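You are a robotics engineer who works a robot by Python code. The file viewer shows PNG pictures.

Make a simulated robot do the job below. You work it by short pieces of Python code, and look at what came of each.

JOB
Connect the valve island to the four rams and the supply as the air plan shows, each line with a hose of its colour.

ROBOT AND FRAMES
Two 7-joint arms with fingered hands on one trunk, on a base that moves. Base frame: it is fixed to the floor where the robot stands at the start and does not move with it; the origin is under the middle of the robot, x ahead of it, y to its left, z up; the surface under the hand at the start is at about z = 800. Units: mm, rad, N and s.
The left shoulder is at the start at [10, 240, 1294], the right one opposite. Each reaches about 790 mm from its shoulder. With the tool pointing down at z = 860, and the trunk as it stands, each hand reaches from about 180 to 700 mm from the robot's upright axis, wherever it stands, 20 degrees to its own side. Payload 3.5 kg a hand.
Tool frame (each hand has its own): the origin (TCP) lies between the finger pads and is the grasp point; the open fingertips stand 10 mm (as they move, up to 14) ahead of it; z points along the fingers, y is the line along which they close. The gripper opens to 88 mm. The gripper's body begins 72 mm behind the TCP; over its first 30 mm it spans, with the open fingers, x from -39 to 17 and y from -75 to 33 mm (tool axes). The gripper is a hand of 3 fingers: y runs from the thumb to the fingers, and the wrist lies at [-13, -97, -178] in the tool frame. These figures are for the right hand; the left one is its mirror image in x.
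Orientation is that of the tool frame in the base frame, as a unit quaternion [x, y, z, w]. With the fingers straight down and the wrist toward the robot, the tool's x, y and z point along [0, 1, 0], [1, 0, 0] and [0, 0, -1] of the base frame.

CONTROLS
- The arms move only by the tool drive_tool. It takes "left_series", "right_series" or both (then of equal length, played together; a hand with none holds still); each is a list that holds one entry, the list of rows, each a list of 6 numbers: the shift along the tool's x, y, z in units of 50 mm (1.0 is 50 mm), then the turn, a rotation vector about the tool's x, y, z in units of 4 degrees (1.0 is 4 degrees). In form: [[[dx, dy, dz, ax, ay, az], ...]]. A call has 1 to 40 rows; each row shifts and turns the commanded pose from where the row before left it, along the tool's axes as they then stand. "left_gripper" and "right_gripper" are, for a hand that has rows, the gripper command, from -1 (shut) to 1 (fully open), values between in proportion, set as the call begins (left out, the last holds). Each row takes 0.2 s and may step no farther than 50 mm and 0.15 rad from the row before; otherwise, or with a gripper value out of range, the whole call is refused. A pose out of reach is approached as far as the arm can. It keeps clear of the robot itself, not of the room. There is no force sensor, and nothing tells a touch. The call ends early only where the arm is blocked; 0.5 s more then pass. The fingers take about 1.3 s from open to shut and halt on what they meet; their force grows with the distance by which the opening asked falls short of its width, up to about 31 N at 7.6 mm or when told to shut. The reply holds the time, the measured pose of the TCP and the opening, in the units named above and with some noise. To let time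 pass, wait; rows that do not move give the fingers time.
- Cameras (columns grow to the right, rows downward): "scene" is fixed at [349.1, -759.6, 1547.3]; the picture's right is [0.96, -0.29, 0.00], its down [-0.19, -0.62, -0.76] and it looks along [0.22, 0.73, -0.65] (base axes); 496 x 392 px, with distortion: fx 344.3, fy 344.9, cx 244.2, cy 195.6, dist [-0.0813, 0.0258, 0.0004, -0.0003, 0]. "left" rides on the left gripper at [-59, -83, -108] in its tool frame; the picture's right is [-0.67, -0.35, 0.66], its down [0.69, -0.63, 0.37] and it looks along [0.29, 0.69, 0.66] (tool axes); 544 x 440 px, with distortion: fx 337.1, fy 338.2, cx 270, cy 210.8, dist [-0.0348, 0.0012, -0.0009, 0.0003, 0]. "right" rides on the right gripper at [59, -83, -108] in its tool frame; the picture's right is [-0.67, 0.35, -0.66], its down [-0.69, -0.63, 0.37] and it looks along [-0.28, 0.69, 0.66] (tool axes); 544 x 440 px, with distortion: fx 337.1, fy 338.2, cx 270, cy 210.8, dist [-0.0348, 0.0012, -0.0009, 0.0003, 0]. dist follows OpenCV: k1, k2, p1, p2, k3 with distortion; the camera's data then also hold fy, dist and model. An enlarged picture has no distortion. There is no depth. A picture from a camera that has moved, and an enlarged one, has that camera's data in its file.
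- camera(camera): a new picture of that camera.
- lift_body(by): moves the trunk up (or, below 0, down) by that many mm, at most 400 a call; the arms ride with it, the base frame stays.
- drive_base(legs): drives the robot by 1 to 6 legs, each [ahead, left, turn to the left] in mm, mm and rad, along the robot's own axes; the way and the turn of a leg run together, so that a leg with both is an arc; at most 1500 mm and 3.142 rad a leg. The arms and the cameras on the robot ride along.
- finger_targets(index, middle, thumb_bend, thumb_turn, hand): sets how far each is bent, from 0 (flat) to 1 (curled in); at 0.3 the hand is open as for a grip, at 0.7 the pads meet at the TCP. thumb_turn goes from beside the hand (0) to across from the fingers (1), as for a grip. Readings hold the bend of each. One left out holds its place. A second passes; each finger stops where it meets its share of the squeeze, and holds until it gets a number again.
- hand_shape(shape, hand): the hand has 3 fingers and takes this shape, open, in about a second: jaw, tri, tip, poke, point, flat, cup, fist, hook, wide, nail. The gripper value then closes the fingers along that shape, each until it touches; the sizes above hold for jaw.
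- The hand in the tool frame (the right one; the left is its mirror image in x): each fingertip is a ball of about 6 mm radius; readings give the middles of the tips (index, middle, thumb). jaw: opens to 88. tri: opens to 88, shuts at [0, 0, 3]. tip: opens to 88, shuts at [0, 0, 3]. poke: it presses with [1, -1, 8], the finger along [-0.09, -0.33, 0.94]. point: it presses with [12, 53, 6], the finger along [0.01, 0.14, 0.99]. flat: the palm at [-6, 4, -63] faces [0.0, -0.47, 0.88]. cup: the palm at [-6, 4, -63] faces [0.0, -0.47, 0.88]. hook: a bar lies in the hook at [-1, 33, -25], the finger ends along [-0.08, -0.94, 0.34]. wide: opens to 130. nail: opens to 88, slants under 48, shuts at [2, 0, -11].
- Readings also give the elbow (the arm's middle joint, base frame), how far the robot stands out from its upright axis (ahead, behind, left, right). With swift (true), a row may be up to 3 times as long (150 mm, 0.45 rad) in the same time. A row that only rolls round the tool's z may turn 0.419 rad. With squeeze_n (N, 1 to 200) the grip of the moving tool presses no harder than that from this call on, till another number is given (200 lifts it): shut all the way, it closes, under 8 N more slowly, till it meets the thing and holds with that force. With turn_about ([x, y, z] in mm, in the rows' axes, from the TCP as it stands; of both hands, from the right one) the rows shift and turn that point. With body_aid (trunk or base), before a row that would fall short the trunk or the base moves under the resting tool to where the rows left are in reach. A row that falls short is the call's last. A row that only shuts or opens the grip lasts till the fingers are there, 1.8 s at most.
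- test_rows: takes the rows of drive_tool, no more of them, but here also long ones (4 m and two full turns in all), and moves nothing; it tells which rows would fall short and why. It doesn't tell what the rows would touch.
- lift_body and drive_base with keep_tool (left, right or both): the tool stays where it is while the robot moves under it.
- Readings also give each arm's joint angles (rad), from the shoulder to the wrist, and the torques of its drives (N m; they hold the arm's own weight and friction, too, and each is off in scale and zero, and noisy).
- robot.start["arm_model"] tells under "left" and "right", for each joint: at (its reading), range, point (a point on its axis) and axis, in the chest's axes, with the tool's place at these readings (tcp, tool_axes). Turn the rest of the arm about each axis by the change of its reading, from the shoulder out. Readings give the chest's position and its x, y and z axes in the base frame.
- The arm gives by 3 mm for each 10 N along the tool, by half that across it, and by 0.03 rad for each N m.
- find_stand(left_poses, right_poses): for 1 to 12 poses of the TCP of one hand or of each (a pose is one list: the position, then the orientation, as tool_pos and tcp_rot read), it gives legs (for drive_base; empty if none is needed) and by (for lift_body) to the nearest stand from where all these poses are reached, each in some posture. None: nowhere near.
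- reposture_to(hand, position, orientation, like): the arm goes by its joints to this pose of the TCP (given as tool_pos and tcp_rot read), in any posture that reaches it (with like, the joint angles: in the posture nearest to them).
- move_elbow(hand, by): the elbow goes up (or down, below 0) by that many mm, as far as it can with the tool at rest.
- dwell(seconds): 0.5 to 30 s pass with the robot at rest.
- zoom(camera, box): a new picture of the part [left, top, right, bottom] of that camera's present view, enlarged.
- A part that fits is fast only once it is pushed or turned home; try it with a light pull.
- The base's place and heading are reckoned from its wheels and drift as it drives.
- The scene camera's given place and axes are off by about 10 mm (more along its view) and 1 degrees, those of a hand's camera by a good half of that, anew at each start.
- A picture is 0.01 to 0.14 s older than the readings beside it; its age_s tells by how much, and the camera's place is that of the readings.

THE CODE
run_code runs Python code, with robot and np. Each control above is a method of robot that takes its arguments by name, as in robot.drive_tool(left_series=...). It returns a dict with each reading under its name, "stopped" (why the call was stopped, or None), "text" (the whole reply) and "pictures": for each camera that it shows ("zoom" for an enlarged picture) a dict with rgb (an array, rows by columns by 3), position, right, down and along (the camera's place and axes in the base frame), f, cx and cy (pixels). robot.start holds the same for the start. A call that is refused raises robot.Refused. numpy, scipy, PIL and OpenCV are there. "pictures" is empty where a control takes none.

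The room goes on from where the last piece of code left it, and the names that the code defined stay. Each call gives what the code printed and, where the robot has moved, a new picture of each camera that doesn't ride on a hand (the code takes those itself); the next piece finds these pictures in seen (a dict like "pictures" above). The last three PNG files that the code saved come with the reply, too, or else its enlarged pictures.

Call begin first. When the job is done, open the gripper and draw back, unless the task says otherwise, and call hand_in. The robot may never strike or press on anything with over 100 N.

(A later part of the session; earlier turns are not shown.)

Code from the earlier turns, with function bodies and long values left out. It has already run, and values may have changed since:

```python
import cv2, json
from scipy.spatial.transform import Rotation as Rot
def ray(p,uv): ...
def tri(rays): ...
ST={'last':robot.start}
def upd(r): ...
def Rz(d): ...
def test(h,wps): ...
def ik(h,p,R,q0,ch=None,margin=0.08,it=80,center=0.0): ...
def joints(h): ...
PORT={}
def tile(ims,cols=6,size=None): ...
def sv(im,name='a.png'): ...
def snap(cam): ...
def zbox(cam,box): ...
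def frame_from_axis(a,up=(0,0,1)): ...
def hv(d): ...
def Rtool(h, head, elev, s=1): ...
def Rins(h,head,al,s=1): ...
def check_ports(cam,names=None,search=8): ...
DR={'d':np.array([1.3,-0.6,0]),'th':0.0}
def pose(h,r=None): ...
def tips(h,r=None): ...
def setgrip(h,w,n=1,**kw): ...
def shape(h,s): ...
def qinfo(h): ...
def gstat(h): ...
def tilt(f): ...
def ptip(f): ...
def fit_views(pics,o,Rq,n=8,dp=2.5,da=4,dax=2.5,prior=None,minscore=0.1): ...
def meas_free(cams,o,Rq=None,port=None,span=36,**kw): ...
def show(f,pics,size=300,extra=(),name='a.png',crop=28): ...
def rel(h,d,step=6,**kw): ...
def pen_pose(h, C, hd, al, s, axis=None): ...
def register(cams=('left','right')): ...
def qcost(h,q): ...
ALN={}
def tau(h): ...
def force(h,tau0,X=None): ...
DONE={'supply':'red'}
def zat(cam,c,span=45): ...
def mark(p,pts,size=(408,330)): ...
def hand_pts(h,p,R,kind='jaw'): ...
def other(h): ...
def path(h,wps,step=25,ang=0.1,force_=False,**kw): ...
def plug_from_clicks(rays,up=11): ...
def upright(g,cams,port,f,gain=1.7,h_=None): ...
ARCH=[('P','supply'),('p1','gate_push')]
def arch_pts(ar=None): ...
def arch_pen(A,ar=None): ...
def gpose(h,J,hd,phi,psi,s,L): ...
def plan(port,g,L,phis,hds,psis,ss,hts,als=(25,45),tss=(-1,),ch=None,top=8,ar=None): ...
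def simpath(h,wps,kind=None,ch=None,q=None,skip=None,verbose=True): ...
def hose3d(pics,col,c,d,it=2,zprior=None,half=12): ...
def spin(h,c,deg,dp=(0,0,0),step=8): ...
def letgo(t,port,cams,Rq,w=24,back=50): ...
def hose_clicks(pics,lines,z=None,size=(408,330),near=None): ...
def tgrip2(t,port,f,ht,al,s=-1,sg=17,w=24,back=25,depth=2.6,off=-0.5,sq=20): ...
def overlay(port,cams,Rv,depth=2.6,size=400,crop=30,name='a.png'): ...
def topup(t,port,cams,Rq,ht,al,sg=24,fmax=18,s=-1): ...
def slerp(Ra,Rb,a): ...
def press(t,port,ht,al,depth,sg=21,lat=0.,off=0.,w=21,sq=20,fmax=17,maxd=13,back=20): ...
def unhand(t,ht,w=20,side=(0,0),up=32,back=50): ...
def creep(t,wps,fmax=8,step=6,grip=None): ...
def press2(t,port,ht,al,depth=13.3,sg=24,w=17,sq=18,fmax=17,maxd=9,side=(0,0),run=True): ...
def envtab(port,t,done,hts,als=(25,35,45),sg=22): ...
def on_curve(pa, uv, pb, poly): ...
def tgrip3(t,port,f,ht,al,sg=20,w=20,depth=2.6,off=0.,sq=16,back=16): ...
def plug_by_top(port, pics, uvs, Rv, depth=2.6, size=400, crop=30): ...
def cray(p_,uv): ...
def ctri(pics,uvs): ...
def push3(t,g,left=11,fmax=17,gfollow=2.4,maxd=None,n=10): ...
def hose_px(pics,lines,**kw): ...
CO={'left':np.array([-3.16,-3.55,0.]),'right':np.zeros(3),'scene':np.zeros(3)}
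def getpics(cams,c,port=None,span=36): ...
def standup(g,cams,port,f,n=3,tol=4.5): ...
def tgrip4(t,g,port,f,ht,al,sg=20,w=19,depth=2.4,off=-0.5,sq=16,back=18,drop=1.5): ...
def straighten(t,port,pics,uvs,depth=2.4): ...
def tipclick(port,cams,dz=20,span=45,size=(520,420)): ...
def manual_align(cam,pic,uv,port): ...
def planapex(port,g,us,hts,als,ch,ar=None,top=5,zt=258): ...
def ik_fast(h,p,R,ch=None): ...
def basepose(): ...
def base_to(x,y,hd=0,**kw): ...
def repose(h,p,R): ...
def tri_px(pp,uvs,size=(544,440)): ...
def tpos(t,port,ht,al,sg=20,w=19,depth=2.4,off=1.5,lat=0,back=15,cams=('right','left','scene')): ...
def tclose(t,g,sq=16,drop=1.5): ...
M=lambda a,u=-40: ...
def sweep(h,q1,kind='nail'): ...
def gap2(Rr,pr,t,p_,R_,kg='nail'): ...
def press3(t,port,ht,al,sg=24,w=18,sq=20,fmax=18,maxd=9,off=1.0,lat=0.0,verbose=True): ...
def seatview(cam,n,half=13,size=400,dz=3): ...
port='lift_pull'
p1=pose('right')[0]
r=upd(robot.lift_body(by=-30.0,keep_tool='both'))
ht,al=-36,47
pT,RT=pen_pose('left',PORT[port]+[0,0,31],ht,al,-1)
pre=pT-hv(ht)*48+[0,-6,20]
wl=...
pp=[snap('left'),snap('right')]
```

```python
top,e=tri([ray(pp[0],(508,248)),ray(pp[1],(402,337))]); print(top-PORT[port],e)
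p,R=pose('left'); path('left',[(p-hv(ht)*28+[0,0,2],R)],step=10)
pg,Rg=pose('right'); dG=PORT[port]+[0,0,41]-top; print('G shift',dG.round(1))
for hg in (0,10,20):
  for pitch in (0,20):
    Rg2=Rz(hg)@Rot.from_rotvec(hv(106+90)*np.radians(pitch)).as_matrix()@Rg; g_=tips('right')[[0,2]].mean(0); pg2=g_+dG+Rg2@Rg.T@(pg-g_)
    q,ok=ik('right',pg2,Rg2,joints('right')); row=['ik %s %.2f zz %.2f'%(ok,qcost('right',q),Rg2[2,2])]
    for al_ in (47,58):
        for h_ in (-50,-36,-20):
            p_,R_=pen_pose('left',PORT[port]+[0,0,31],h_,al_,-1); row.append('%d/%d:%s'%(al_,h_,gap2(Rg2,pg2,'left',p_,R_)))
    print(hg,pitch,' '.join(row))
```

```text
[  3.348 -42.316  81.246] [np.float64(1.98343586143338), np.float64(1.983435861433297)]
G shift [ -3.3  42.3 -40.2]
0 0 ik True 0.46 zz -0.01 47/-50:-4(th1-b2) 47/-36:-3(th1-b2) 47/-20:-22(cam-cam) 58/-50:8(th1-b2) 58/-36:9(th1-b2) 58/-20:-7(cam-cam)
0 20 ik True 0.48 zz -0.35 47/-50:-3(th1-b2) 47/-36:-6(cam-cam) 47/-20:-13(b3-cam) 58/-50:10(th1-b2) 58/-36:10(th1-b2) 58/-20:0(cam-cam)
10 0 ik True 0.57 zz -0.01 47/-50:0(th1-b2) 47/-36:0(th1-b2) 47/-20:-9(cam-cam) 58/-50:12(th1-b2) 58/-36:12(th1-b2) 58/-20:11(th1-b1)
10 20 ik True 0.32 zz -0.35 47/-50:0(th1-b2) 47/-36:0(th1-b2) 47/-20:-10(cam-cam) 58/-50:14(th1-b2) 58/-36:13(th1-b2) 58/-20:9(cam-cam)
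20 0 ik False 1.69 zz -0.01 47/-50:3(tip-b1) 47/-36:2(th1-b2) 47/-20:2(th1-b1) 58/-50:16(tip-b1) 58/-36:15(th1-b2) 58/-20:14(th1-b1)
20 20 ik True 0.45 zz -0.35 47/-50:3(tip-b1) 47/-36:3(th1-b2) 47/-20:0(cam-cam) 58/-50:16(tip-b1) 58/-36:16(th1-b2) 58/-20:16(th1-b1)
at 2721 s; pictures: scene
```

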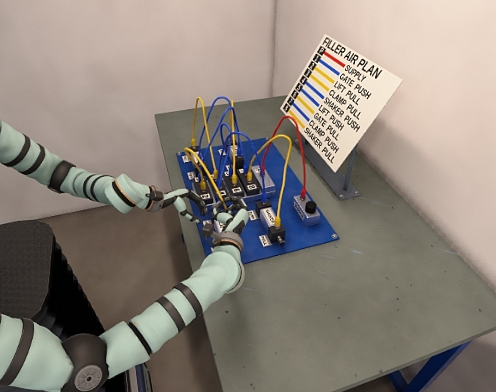

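```python
p,R=pose('right'); R1=Rz(6)@R; g_=tips('right')[[0,2]].mean(0)
path('right',[(g_+[0,28,-10]+Rz(6)@(p-g_),R1)],step=5,ang=0.04); upd(robot.dwell(seconds=1.2)); print(gstat('right'))
pp=[zat(cm,PORT[port]+[3,-10,50],55) for cm in ('left','right')]
sv(tile([mark(q_,[PORT[port]],size=(544,440)) for q_ in pp]+[snap('left')['rgb']],cols=3)); print(tips('right')[[0,2]].mean(0)-PORT[port])
```

```text
w 0.0 tips [[4.0, 3.0, -9.5], [-7.7, -2.0, -49.0], [2.3, -9.8, -10.4]] gap -1.7
[-12.092  17.171 127.184]
at 2725 s; pictures: scene, a.png
```

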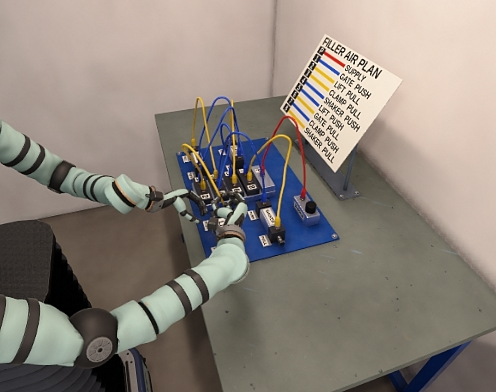

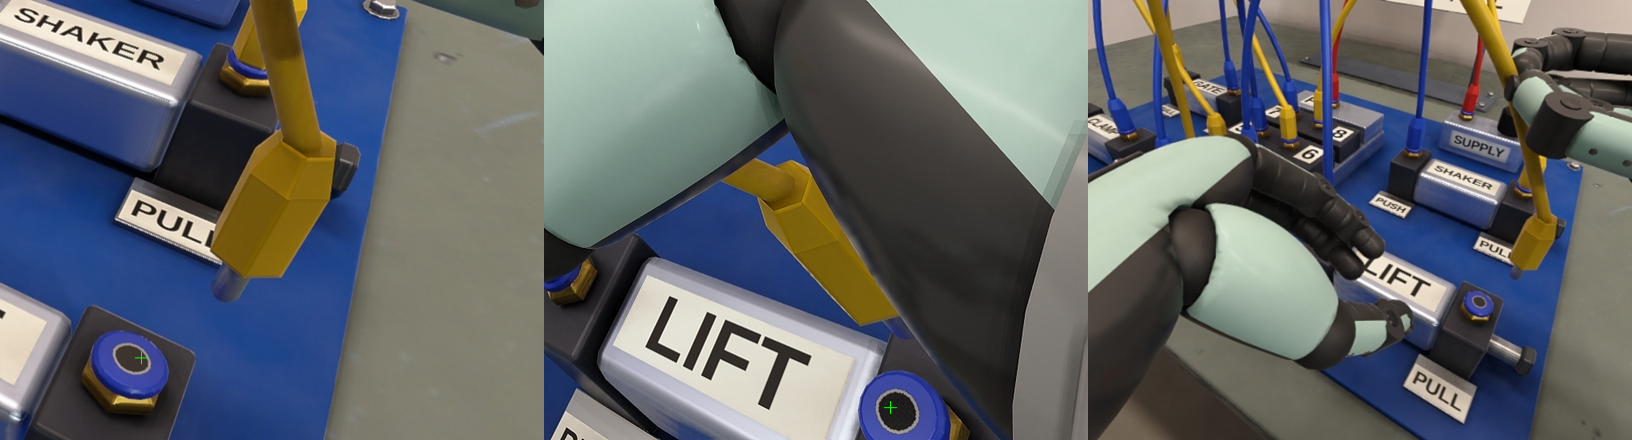

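```python
register(('left',)); o,_=check_ports('right',search=8); print(o)
if port in o: CO['right']=-o[port]
pp=[zat(cm,PORT[port]+[3,-10,50],55) for cm in ('left','right')]
top,e=tri_px(pp,[(291,143),(241,183)]); print(top-PORT[port],e)
cams=('left','right'); f,pics=meas_free(cams,top-[0,0,30],port=port,dp=3); show(f,pics,size=400,crop=36,extra=[PORT[port]])
pg,Rg=pose('right'); dG=PORT[port]+[0,0,-2]-ptip(f); print('G shift',dG.round(1),'final pinch',(tips('right')[[0,2]].mean(0)+dG-PORT[port]).round(1))
for hg in (0,8):
  for pitch in (0,15):
    Rg2=Rz(hg)@Rot.from_rotvec(hv(112+90)*np.radians(pitch)).as_matrix()@Rg; g_=tips('right')[[0,2]].mean(0); pg2=g_+dG+Rg2@Rg.T@(pg-g_)
    q,ok=ik('right',pg2,Rg2,joints('right')); row=['ik %s %.2f'%(ok,qcost('right',q))]
    for al_ in (47,55):
        for h_ in (-50,-36,-25):
            p_,R_=pen_pose('left',PORT[port]+[0,0,31],h_,al_,-1); row.append('%d/%d:%s'%(al_,h_,gap2(Rg2,pg2,'left',p_,R_)))
    print(hg,pitch,' '.join(row))
```

```text
left 1 [-1.5  1.6]; drift {'d': array([-8.805, -7.575,  0.   ]), 'th': np.float64(-0.1034687609831967)} rms 0.0
{}
[12.381 -7.712 61.178] 0.3
left aligned [0. 0. 0.]; 
 shoulder [ 492.6 -142.8  892.1] tilt [-0.2 -0. ] score [0.4  0.22] shift 0.0 tip-port [ 11.7 -10.7  19.4]
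G shift [-11.7  10.7 -21.4] final pinch [-22.2  26.2 105.8]
0 0 ik True 0.42 47/-50:-2(th1-b2) 47/-36:-5(th1-b2) 47/-25:-5(cam-cam) 55/-50:9(th1-b2) 55/-36:5(th1-b2) 55/-25:6(th1-b2)
0 15 ik True 0.35 47/-50:0(th1-b2) 47/-36:-4(th1-b2) 47/-25:-5(cam-cam) 55/-50:10(th1-b2) 55/-36:7(th1-b2) 55/-25:7(cam-cam)
8 0 ik True 0.55 47/-50:1(th1-b2) 47/-36:-2(th1-b2) 47/-25:-1(th1-b2) 55/-50:12(th1-b2) 55/-36:8(th1-b2) 55/-25:8(th1-b2)
8 15 ik True 0.32 47/-50:2(th1-b2) 47/-36:-1(th1-b2) 47/-25:-1(th1-b2) 55/-50:13(th1-b2) 55/-36:9(th1-b2) 55/-25:9(th1-b2)
at 2725 s; pictures: a.png
```

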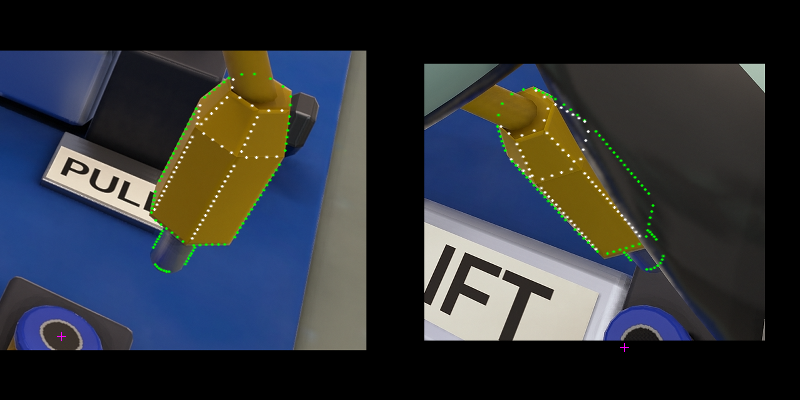

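```python
pg,Rg=pose('right'); g_=tips('right')[[0,2]].mean(0)
for roll in (10,20,30):
    Rg2=M(roll,202)@Rg; pg2=g_+dG+Rg2@Rg.T@(pg-g_); q,ok=ik('right',pg2,Rg2,joints('right')); row=['ik %s %.2f'%(ok,qcost('right',q))]
    for al_ in (47,53):
        for h_ in (-50,-36,-25):
            p_,R_=pen_pose('left',PORT[port]+[0,0,31],h_,al_,-1); row.append('%d/%d:%s'%(al_,h_,gap2(Rg2,pg2,'left',p_,R_)))
    print(roll,' '.join(row))
Rg2=M(20,202)@Rg; wr=[(g_+[0,6,0]+Rg2@Rg.T@(pg-g_),Rg2)]; print(test('right',wr)[:100]); path('right',wr,step=5,ang=0.04); upd(robot.dwell(seconds=1.2)); print(gstat('right'),qinfo('right'))
pp=[zat(cm,PORT[port]+[3,-5,45],55) for cm in ('left','right','scene')]
sv(tile([mark(q_,[PORT[port]],size=(544,440)) for q_ in pp],cols=3)); print(tips('right')[[0,2]].mean(0)-PORT[port])
```

```text
10 ik True 0.38 47/-50:0(th1-b2) 47/-36:-3(th1-b2) 47/-25:-1(th1-b2) 53/-50:8(th1-b2) 53/-36:5(th1-b2) 53/-25:6(th1-b2)
20 ik True 0.36 47/-50:2(th1-b2) 47/-36:0(th1-b2) 47/-25:0(th1-b2) 53/-50:11(th1-b2) 53/-36:8(th1-b2) 53/-25:9(th1-b2)
30 ik True 0.34 47/-50:4(th1-b2) 47/-36:2(th1-b2) 47/-25:3(b3-cam) 53/-50:11(f1-f2) 53/-36:11(th1-b2) 53/-25:12(b3-cam)
every row is in reach
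right fingertips at the last pose, as now bent (base frame): [[486.0, -100.0, 
w 0.0 tips [[4.0, 3.0, -9.5], [-7.7, -2.0, -49.0], [2.3, -9.8, -10.4]] gap -1.7 right q [ 0.87  0.27 -0.61  0.99  2.2  -0.85  0.65] margin 0.66 elbow [214.3, -447.9, 1036.2]
[ -9.543  20.022 127.556]
at 2728 s; pictures: scene, a.png
```

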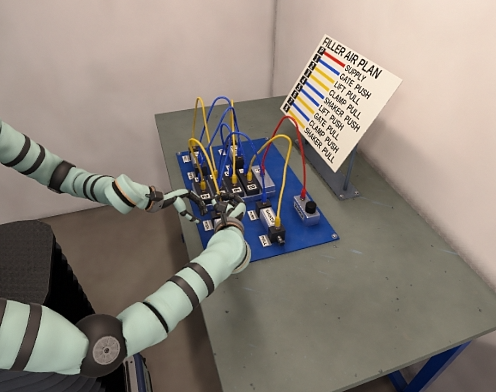

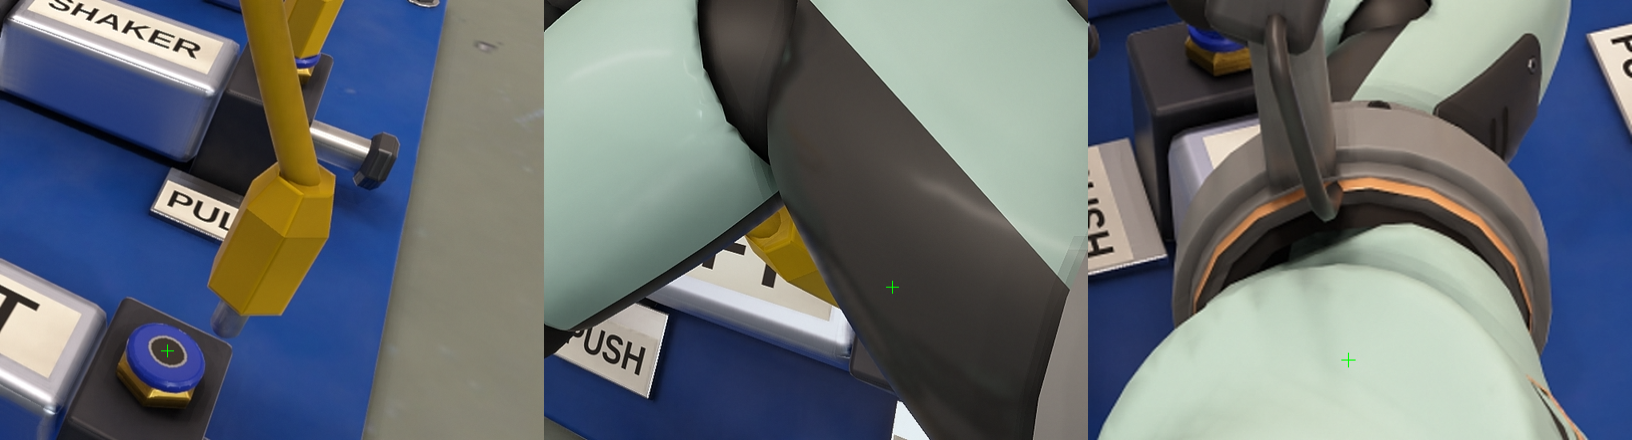

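```python
pg,Rg=pose('right'); g_=tips('right')[[0,2]].mean(0); Rg2=M(-16,202)@Rg
path('right',[(g_+[-8,8,-2]+Rg2@Rg.T@(pg-g_),Rg2)],step=5,ang=0.04); upd(robot.dwell(seconds=1.2)); print(gstat('right'),tips('right')[[0,2]].mean(0)-PORT[port])
o,_=check_ports('right',search=8); print(o)
pp=[zat(cm,PORT[port]+[0,0,30],45) for cm in ('left','right')]
sv(tile([mark(q_,[PORT[port]],size=(544,440)) for q_ in pp],cols=3))
```

```text
w 0.0 tips [[4.0, 3.0, -9.5], [-7.7, -2.0, -49.0], [2.3, -9.8, -10.4]] gap -1.7 [-17.249  29.127 124.664]
{}
at 2731 s; pictures: scene, a.png
```

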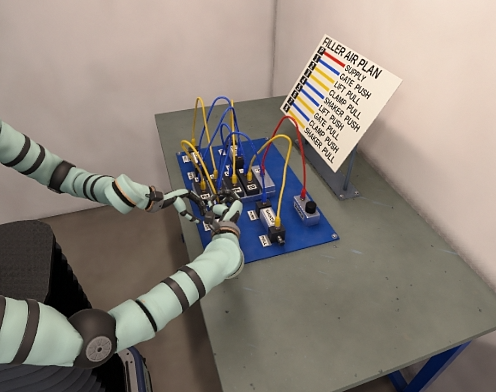

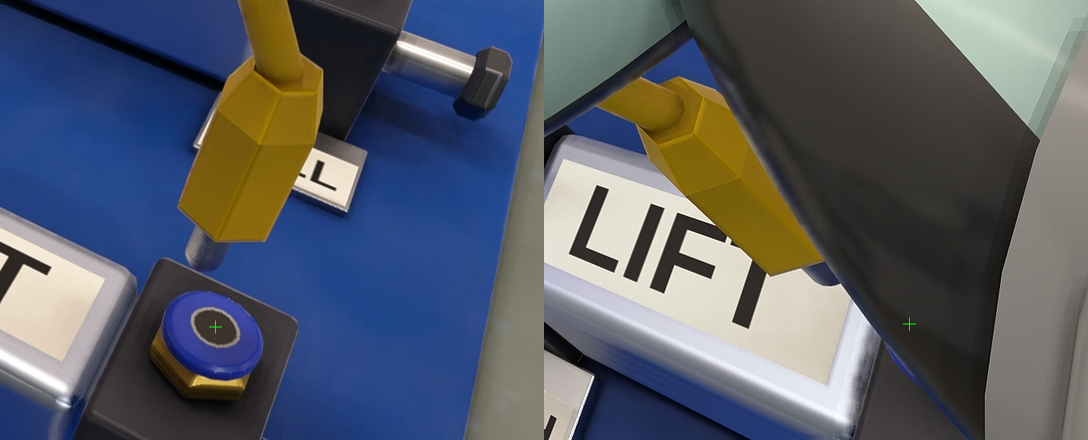

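```python
pA_,RA_=pose('left'); ALN.clear(); CO['right']=np.zeros(3)
o0=PORT[port]+[0,0,30.]
picA=getpics(('left',),o0,port)[0]
wB=[(pA_+[-100,45,-8],Rz(-14)@RA_)]; print(test('left',wB)[:100]); simpath('left',wB); path('left',wB,step=20); upd(robot.dwell(seconds=0.6))
ALN.clear(); picB=getpics(('left',),o0,port)[0]
f=fit_views([picA,picB],o0,frame_from_axis((0,0,-1),f[1][:,1]),dp=3); print('tip-port',(ptip(f)-PORT[port]).round(1),tilt(f),f[2],picA['position'].round(),picB['position'].round())
picR=getpics(('right',),o0)[0]
show(f,[picA,picB,picR],size=400,crop=32,extra=[PORT[port]])
```

```text
left aligned [0. 0. 0.]; every row is in reach
left fingertips at the last pose, as now bent (base frame): [[346.0, -35.0, 90
left [env,arch,arm,sign,|q6|] [[63, 66, 64, 400, 136]] q [ 0.22  0.73 -0.76  2.24  0.2  -1.36  2.46] elbow [-15. 222. 991.]
left aligned [-0.   1.2 -0.5]; tip-port [-2.1  6.4 15.9] [-0.9  0.1] [0.432 0.432] [ 345. -130. 1024.] [ 238.  -64. 1015.]
at 2734 s; pictures: scene, a.png
```

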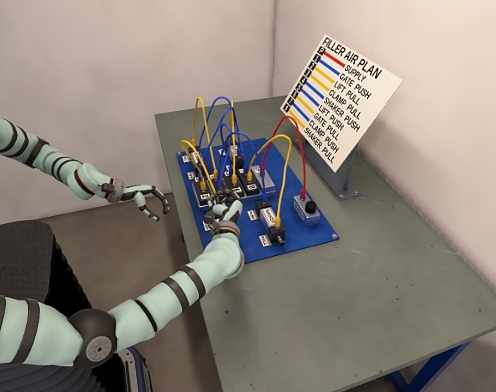

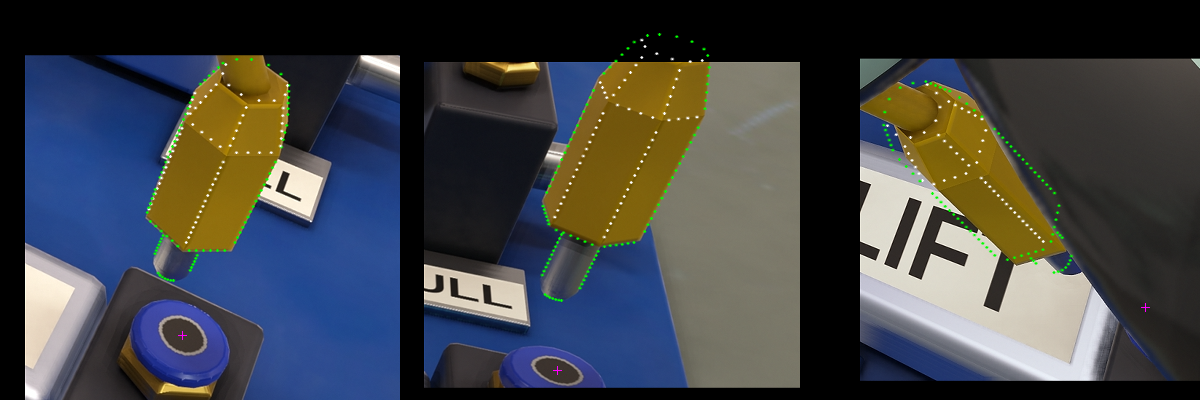

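```python
pB_,RB_=wB[0]; VP={'A':(pA_,RA_),'B':(pB_,RB_)}; cur=['B']
def two(o,Rq):
    ALN.clear(); p1=getpics(('left',),o,port)[0]; cur[0]='A' if cur[0]=='B' else 'B'
    path('left',[VP[cur[0]]],step=25); upd(robot.dwell(seconds=0.5)); ALN.clear(); p2=getpics(('left',),o,port)[0]
    f=fit_views([p1,p2],o,Rq,dp=1.5); print('tip-port',(ptip(f)-PORT[port]).round(1),tilt(f),f[2].round(2)); return f,[p1,p2]
for hgt in (7,2.5,2.5):
    dG=PORT[port]+[0,0,hgt]-ptip(f)
    if hgt<3 and np.linalg.norm(dG[:2])<0.7 and abs(dG[2])<1.2: break
    rel('right',dG,step=3); upd(robot.dwell(seconds=1.0)); f,pics=two(f[0]+dG,f[1])
show(f,pics,size=400,crop=32,extra=[PORT[port]]); print(cur,tips('right')[[0,2]].mean(0)-PORT[port])
```

```text
left aligned [-0.   1.1 -0.5]; left aligned [-0.  0. -0.]; tip-port [0.2 1.2 8. ] [-0.7  0.1] [0.47 0.37]
tip-port [-1.5  1.4  1.5] [ 0.2 -0.5] [0.36 0.48]
left aligned [-0.1  0.4 -0.3]; tip-port [ 2.6 -0.6  1.1] [-1.6  0.2] [0.48 0.35]
['A'] [-14.186  20.826 112.086]
at 2747 s; pictures: scene, a.png
```

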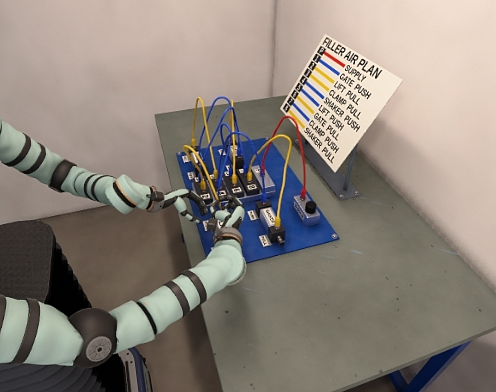

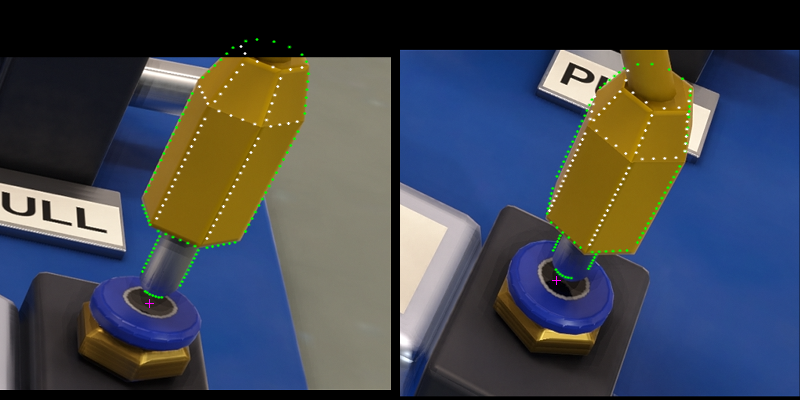

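```python
rel('right',[-1.3,0.2,0.3]); upd(robot.dwell(seconds=0.8)); ims=[seatview('left',port,dz=6,half=16)]
rel('right',[0,0,-3.4],step=1.5); upd(robot.dwell(seconds=0.8)); ims.append(seatview('left',port,dz=6,half=16))
f,pics=two(PORT[port]+[0,0,12.3],f[1]); ims.append(seatview('left',port,dz=6,half=16))
sv(tile(ims,cols=3)); show(f,pics,size=400,crop=32,extra=[PORT[port]],name='b.png')
```

```text
tip-port [-1.5 -1.7  0.2] [ 0.2 -0.2] [0.38 0.44]
at 2753 s; pictures: scene, a.png, b.png
```

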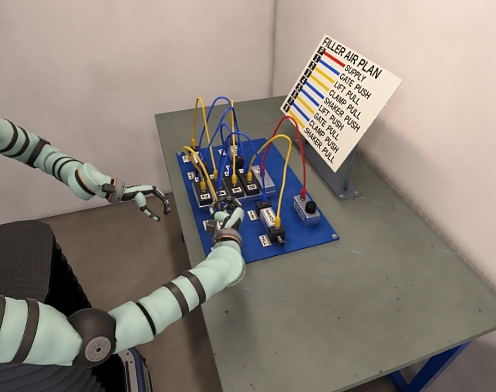

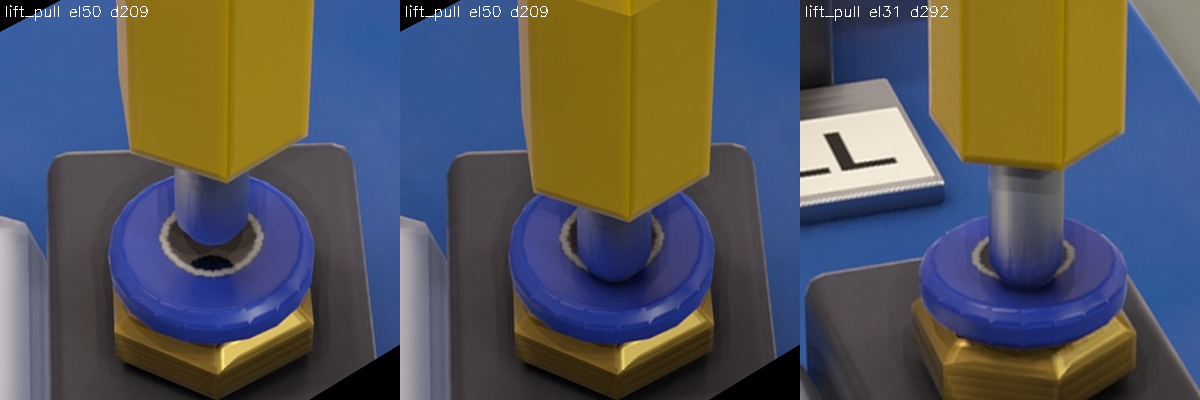

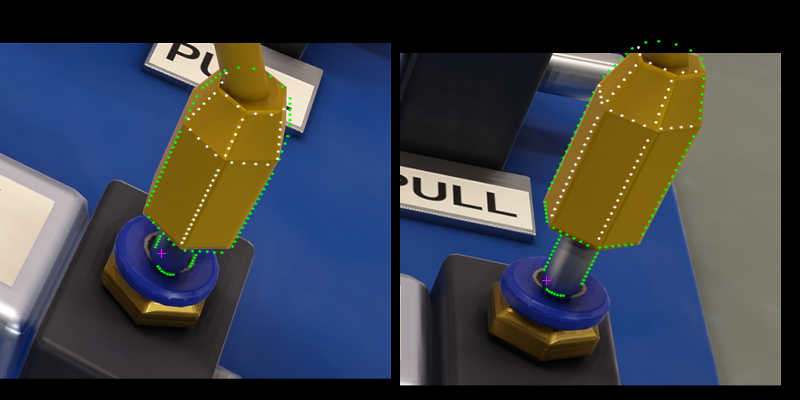

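```python
rel('right',[2.2,0,0.3]); upd(robot.dwell(seconds=0.8)); ims=[seatview('left',port,dz=6,half=16)]
rel('right',[0,0,-1.3]); upd(robot.dwell(seconds=0.8)); ims.append(seatview('left',port,dz=6,half=16))
f,pics=two(PORT[port]+[0,0,12.3],f[1]); ims.append(seatview('left',port,dz=6,half=16))
sv(tile(ims,cols=3)); show(f,pics,size=400,crop=32,extra=[PORT[port]],name='b.png'); print(cur)
pg,Rg=pose('right')
for al_ in (47,52,56):
    row=[]
    for h_ in (-55,-45,-36,-25):
        p_,R_=pen_pose('left',PORT[port]+[0,0,31]+hv(h_),h_,al_,-1); q,ok=ik('left',p_,R_,np.array([0.67,0.29,-0.78,1.6,0.19,-1.46,2.55])); row.append('%d/%d:%s a%d q%.2f'%(al_,h_,gap2(Rg,pg,'left',p_,R_),arch_pen(hand_pts('left',p_,R_))[1],qcost('left',q)))
    print(' '.join(row))
```

```text
tip-port [ 0.6 -1.4 -1.7] [ 0.4 -0.4] [0.44 0.37]
['A']
47/-55:9(th1-b2) a34 q0.22 47/-45:5(th1-b2) a41 q0.26 47/-36:4(th1-b2) a43 q0.34 47/-25:4(th1-b2) a46 q0.55
52/-55:15(th1-b2) a31 q0.27 52/-45:12(th1-b2) a39 q0.31 52/-36:11(th1-b2) a41 q0.41 52/-25:10(th1-b2) a45 q0.64
56/-55:21(th1-b2) a29 q0.33 56/-45:18(th1-b2) a37 q0.37 56/-36:16(th1-b2) a40 q0.49 56/-25:16(th1-b2) a44 q0.75
at 2758 s; pictures: scene, a.png, b.png
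```

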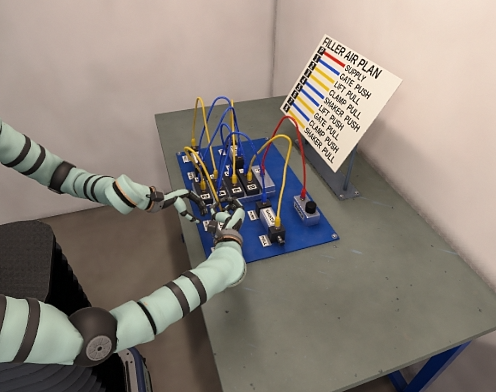

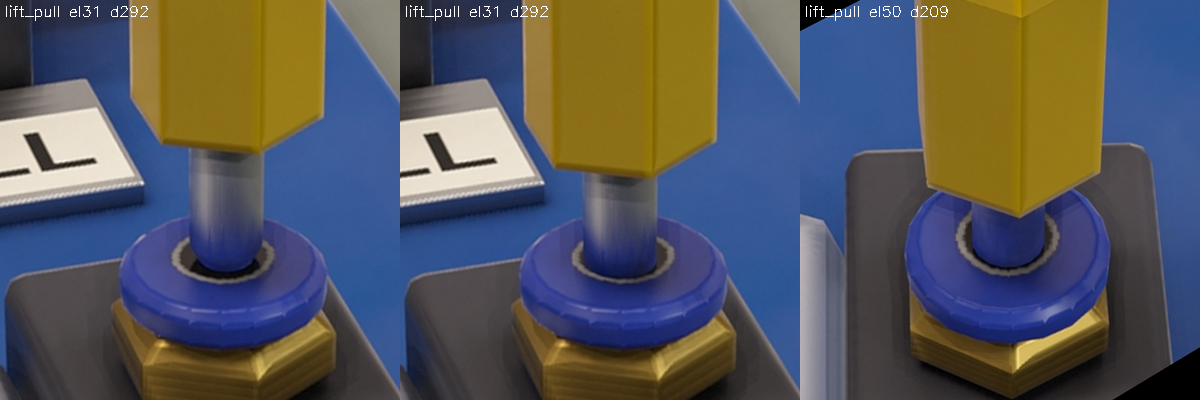

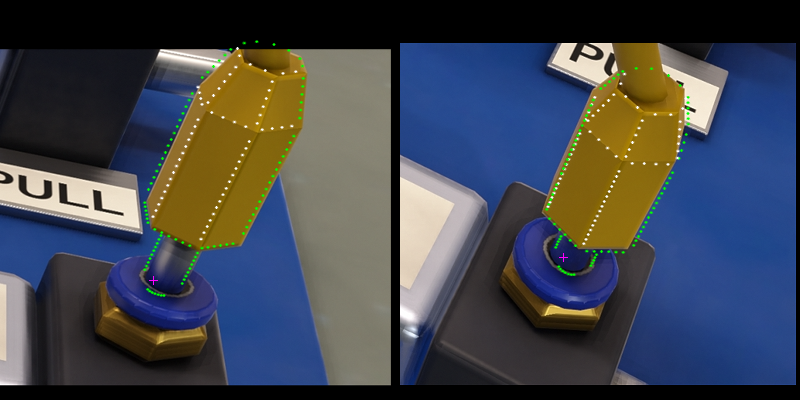

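```python
DR['d']=DR['d']+[0,1.2,0]
ht,al=-52,52
pT,RT=pen_pose('left',PORT[port]+[0,0,31]+hv(ht)*1.0,ht,al,-1); pre=pT-hv(ht)*50+[0,0,12]
wl=[(pre,RT)]; simpath('left',wl+[(pT,RT)]); path('left',wl,step=10,ang=0.06)
tpos('left',port,ht,al,w=18,off=1.0,back=20); print(qinfo('left'),gstat('right'))
T_=tips('left'); pp=[zat(cm,PORT[port]+[0,0,25],45) for cm in ('left','right','scene')]
sv(tile([mark(q_,list(T_)+[PORT[port],PORT[port]+[0,0,42]],size=(544,440)) for q_ in pp],cols=3))
```

```text
left [env,arch,arm,sign,|q6|] [[27, 15, 34, 342, 109], [28, 24, 8, 315, 105]] q [ 0.65  0.44 -0.85  1.58  0.16 -1.05  2.44] elbow [ 115.  133. 1000.]
F [-5.4  2.9  2.6] h [ 6.  -2.9  2.6] lat [-16.3 -16.6  16.9] z [ 5.4 -5.5  0.5]
left q [ 0.65  0.43 -0.84  1.58  0.16 -1.05  2.42] margin 0.58 elbow [124.5, 136.3, 998.5] w 0.0 tips [[4.0, 3.0, -9.5], [-7.7, -2.0, -49.0], [2.3, -9.8, -10.4]] gap -1.7
at 2764 s; pictures: scene, a.png
```

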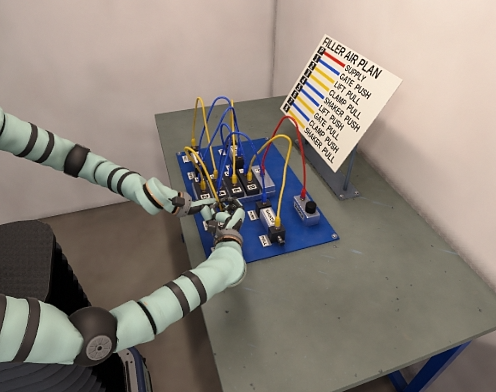

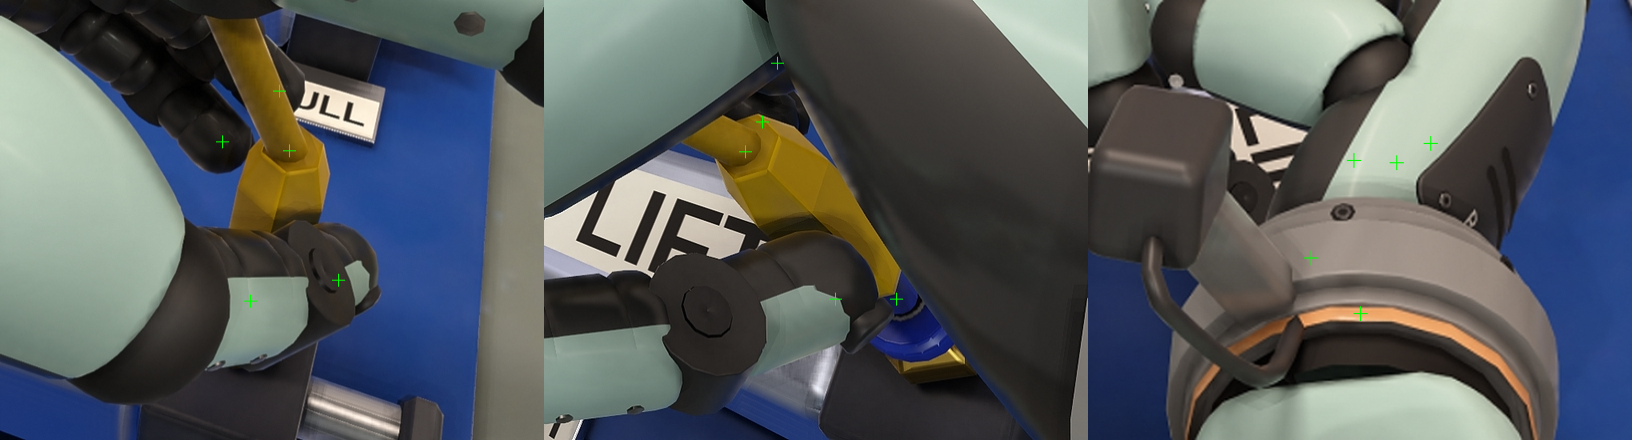

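```python
rel('left',-hv(ht)*1.2); tclose('left','right',drop=0)
CO['right']=np.zeros(3); Rv=frame_from_axis((0,0,-1),f[1][:,1]); pics=overlay(port,('left','right'),Rv,size=500)
```

```text
w 8.2 tips [[-5.2, 10.7, 5.0], [9.1, 10.8, 3.0], [0.0, -10.3, 2.2]] gap 9.1
w 6.1 tips [[-3.9, 10.6, 3.3], [9.1, 10.8, 3.0], [1.1, -9.8, 3.2]] gap 8.5 [-0.7  1.2  0.6]
at 2768 s; pictures: scene, a.png
```

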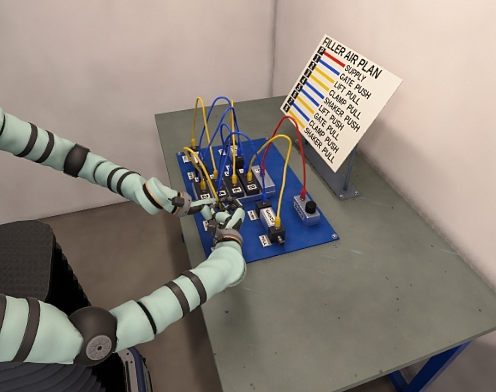

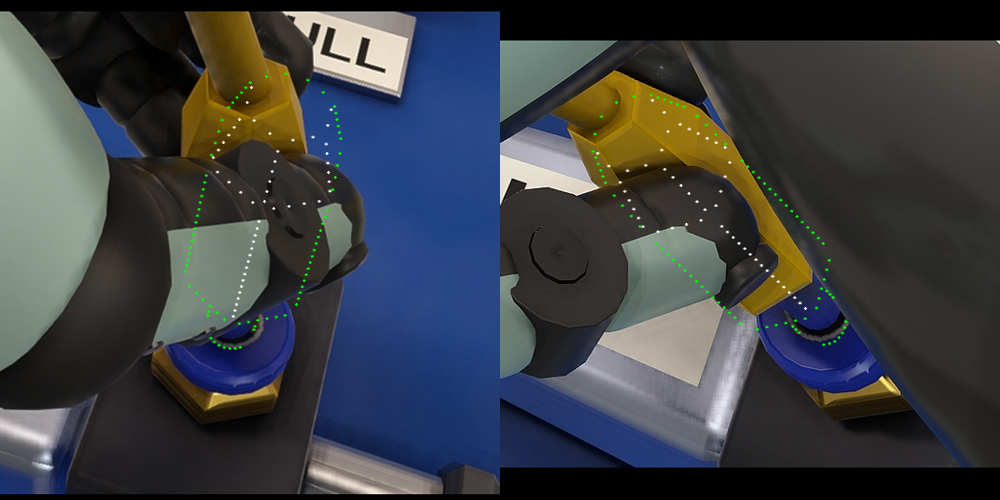

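```python
print(port,ht,al,pT)
print(pose('left'),pose('right'))
```

```text
lift_pull -52 52 [ 480.4   -131.599  892.533]
(array([ 481.589, -131.168,  892.5  ]), array([[-0.376,  0.788,  0.487],
       [ 0.483,  0.616, -0.622],
       [-0.791,  0.001, -0.612]])) (array([ 466.044, -100.34 ,  962.9  ]), array([[ 0.037,  0.928, -0.371],
       [ 0.022,  0.37 ,  0.929],
       [ 0.999, -0.043, -0.007]]))
at 2768 s; pictures: none, as the robot has not moved
```

```python
pics=overlay(port,('left','right'),Rv,size=500); print(force('left',ST['t0']).round(1),gstat('left'),gstat('right'))
```

```text
[-0.7  1.2  0.6] w 6.1 tips [[-3.9, 10.6, 3.3], [9.1, 10.8, 3.0], [1.1, -9.8, 3.2]] gap 8.5 w 0.0 tips [[4.0, 3.0, -9.5], [-7.7, -2.0, -49.0], [2.3, -9.8, -10.4]] gap -1.7
at 2768 s; pictures: a.png
```

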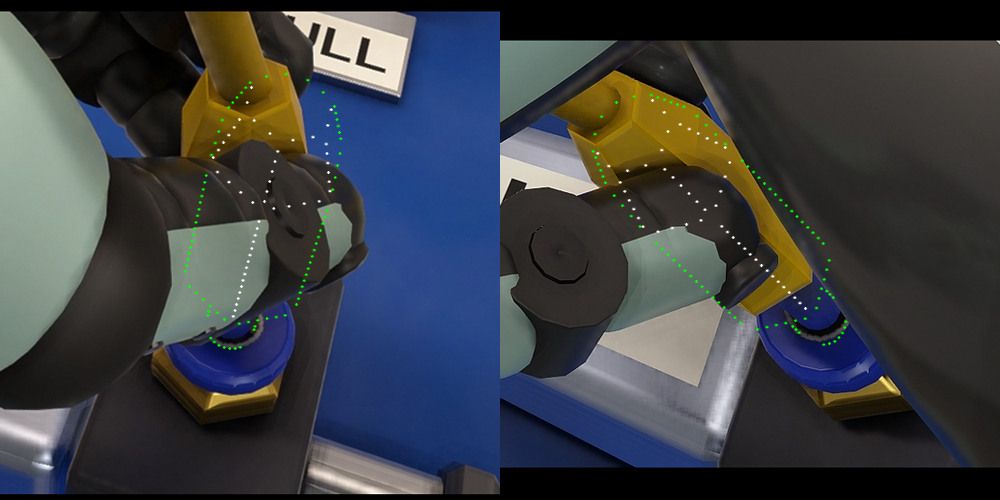

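```python
straighten('left',port,pics,[(241,92),(108,110)],depth=1.5)
pics=overlay(port,('left','right'),Rv,size=500); print(pose('left')[0]-PORT[port])
```

```text
top [ 2.4  5.6 38.7] 0.4
lean [ 8.  -3.4  0. ]
[0.2 2.1 2.3]
[-1.278 -2.275 33.702]
at 2769 s; pictures: scene, a.png
```

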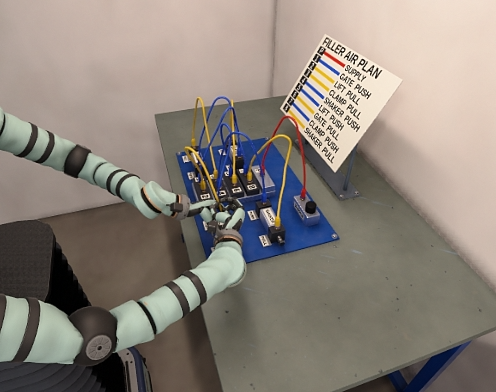

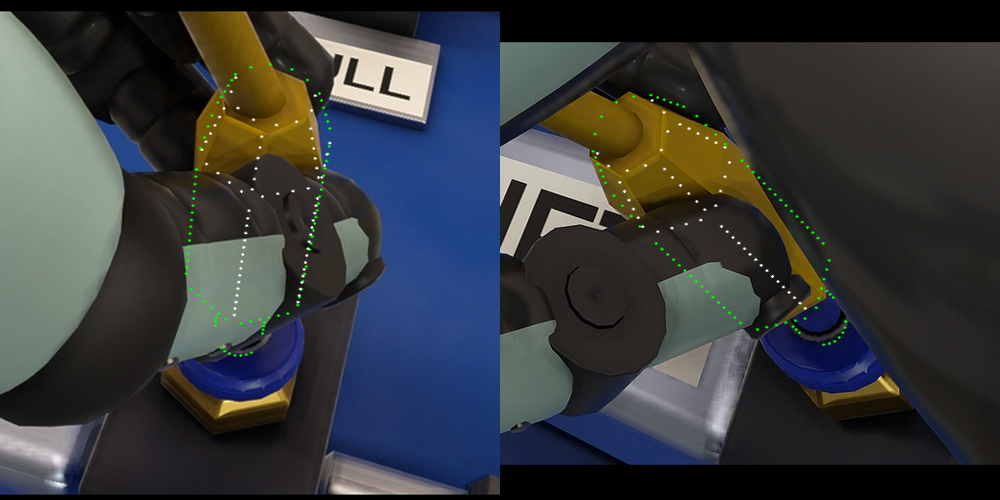

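```python
push3('left','right',left=12,fmax=19)
pics=overlay(port,('left','right'),Rv,depth=13.8,size=500); print(pose('left')[0]-PORT[port])
```

```text
-2.3 mm 6.5 N; -6.0 mm 8.9 N; -10.6 mm 9.8 N; -11.3 mm 13.3 N; -15.2 mm 12.3 N; -17.0 mm 17.0 N; -19.1 mm 18.8 N; -18.4 mm 24.7 N; [ 2.  1. 25.] w 7.7 tips [[-4.2, 7.3, 1.8], [8.5, 10.5, 3.3], [-4.3, -5.5, 2.1]] gap 2.4
[-1.179 -2.775 15.302]
at 2775 s; pictures: scene, a.png
```

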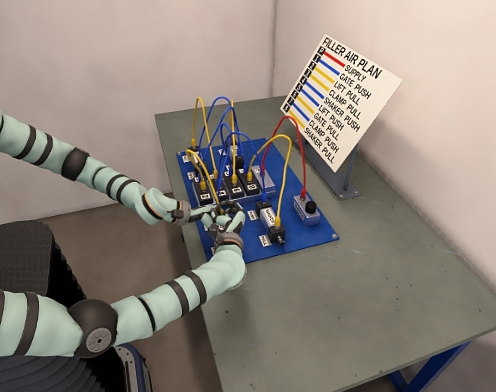

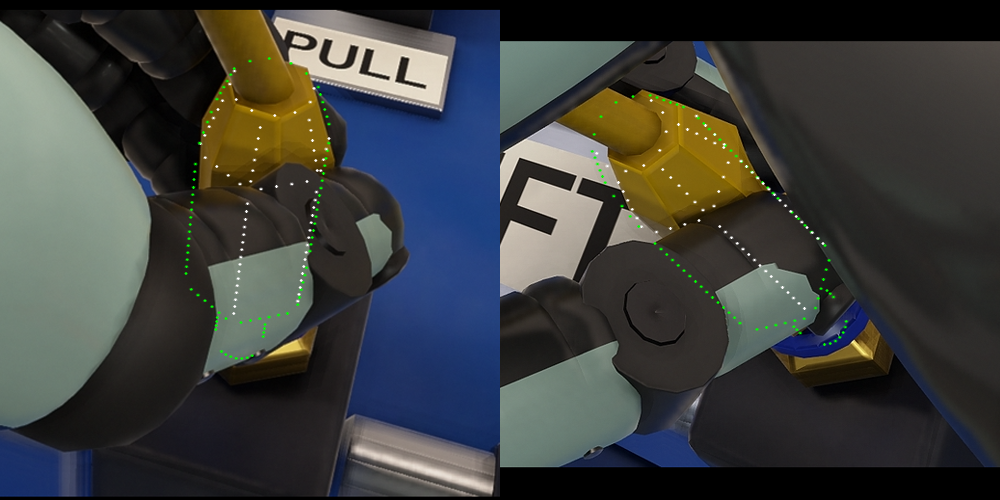

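```python
F=force('left',ST['t0'])[2]; print(F); rel('left',[0,0,max(F-10,0)*0.3]); print(force('left',ST['t0']).round(1)); setgrip('left',21,n=3); print(force('left',ST['t0']).round(1),pose('left')[0]-PORT[port],gstat('left'))
ST['tf']=tau('left')
print(creep('left',[(pT-hv(ht)*16+[0,0,-8],RT),(pT-hv(ht)*42+[0,0,8],RT)],fmax=9))
ims=[seatview('left',port),seatview('right',port)]
pics=getpics(('left','right'),PORT[port]+[0,0,10])
sv(tile(ims+[cv2.resize(p['rgb'],(400,400)) for p in pics],cols=2),'a.png')
```

```text
24.71816697925339
[ 2.2 -0.5 14.2]
[-1.1  0.7  0.8] [-0.979 -2.876  8.602] w 22.9 tips [[-4.5, 16.7, 3.4], [8.6, 17.8, 3.7], [-0.1, -16.5, 2.3]] gap 21.8
F [ 2. -1. -1.] err [ 3.   0.6 -0.8]; F [ 0. -1. -0.] err [-3.9 -0.8 -0.6]; 
True
at 2780 s; pictures: scene, a.png
```

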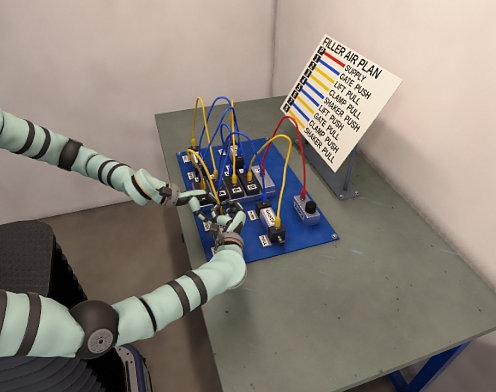

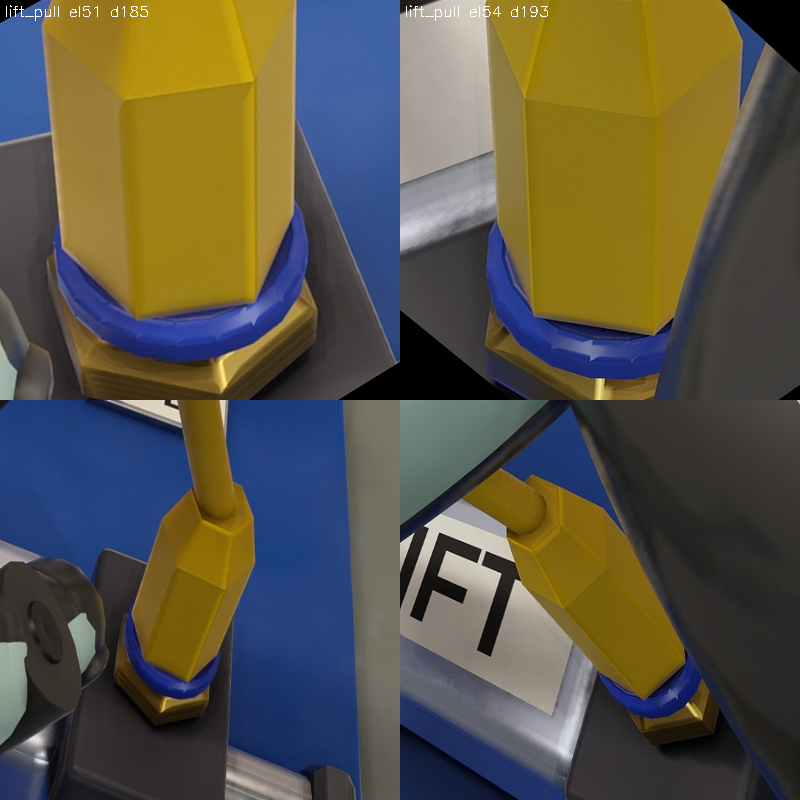

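```python
DONE[port]='yellow'; ARCH.append(('p2','lift_pull'))
setgrip('right',28,n=3); p,R=pose('right'); ST['tf']=tau('right')
print(creep('right',[(p-R[:,2]*12,R),(p-R[:,2]*25,R),(p-R[:,2]*45,R)],fmax=7))
a=snap('left'); b=snap('right'); c=zat('scene',[480,-100,950],200)
sv(tile([cv2.resize(x['rgb'],(544,440)) for x in (a,b,c)],cols=3),'a.png')
```

```text
F [-0. -0.  0.] err [-1.3 -0.  -0.9]; F [-0.  0. -0.] err [1.4 1.4 1.5]; F [-1. -0. -0.] err [-1.4  0.8 -1.5]; 
True
at 2785 s; pictures: scene, a.png
```

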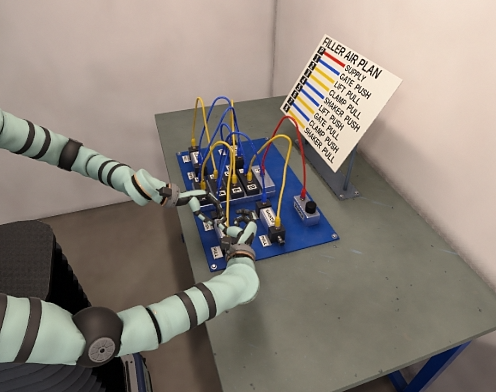

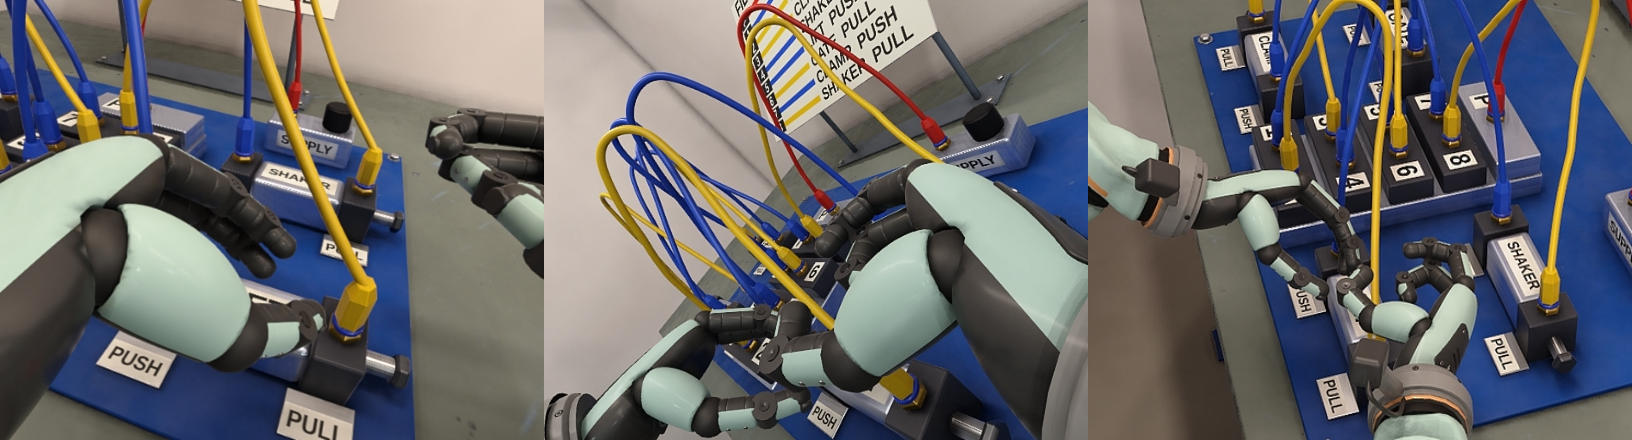

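```python
p,R=pose('right'); ST['tf']=tau('right')
print(creep('right',[(p-R[:,2]*25,R),(p-R[:,2]*55,R)],fmax=7))
print(press3('left',port,ht,al,off=0.8))
ims=[seatview('left',port),seatview('right',port)]
sv(tile(ims,cols=2),'a.png')
```

```text
F [ 0.  1. -0.] err [ 0.1 -1.2 -0. ]; F [ 1.  3. -0.] err [-0.1  1.4  0.8]; 
True
F [-1.  1.  0.] err [-0.6  0.9  0.2]; F [-1.  1. -0.] err [ 0.8 -0.7 -0.7]; 
w 5.8 tips [[-8.0, 5.7, 3.9], [9.2, 10.0, 3.0], [-1.3, -8.8, 2.4]] gap 4.6 [ 1.1 -0.3  1. ] [ 0.3 -0.3  0.1]
-0.5 mm 7.1 N; -1.1 mm 13.2 N; -2.3 mm 18.0 N; w 5.7 tips [[-9.3, 5.1, 2.9], [9.4, 10.6, 3.1], [-1.6, -9.9, 2.0]] gap 5.8
left on [-0.8  0.3 14.9]
opened at [ 2.5  0.3 -9. ]
True
at 2800 s; pictures: scene, a.png
```

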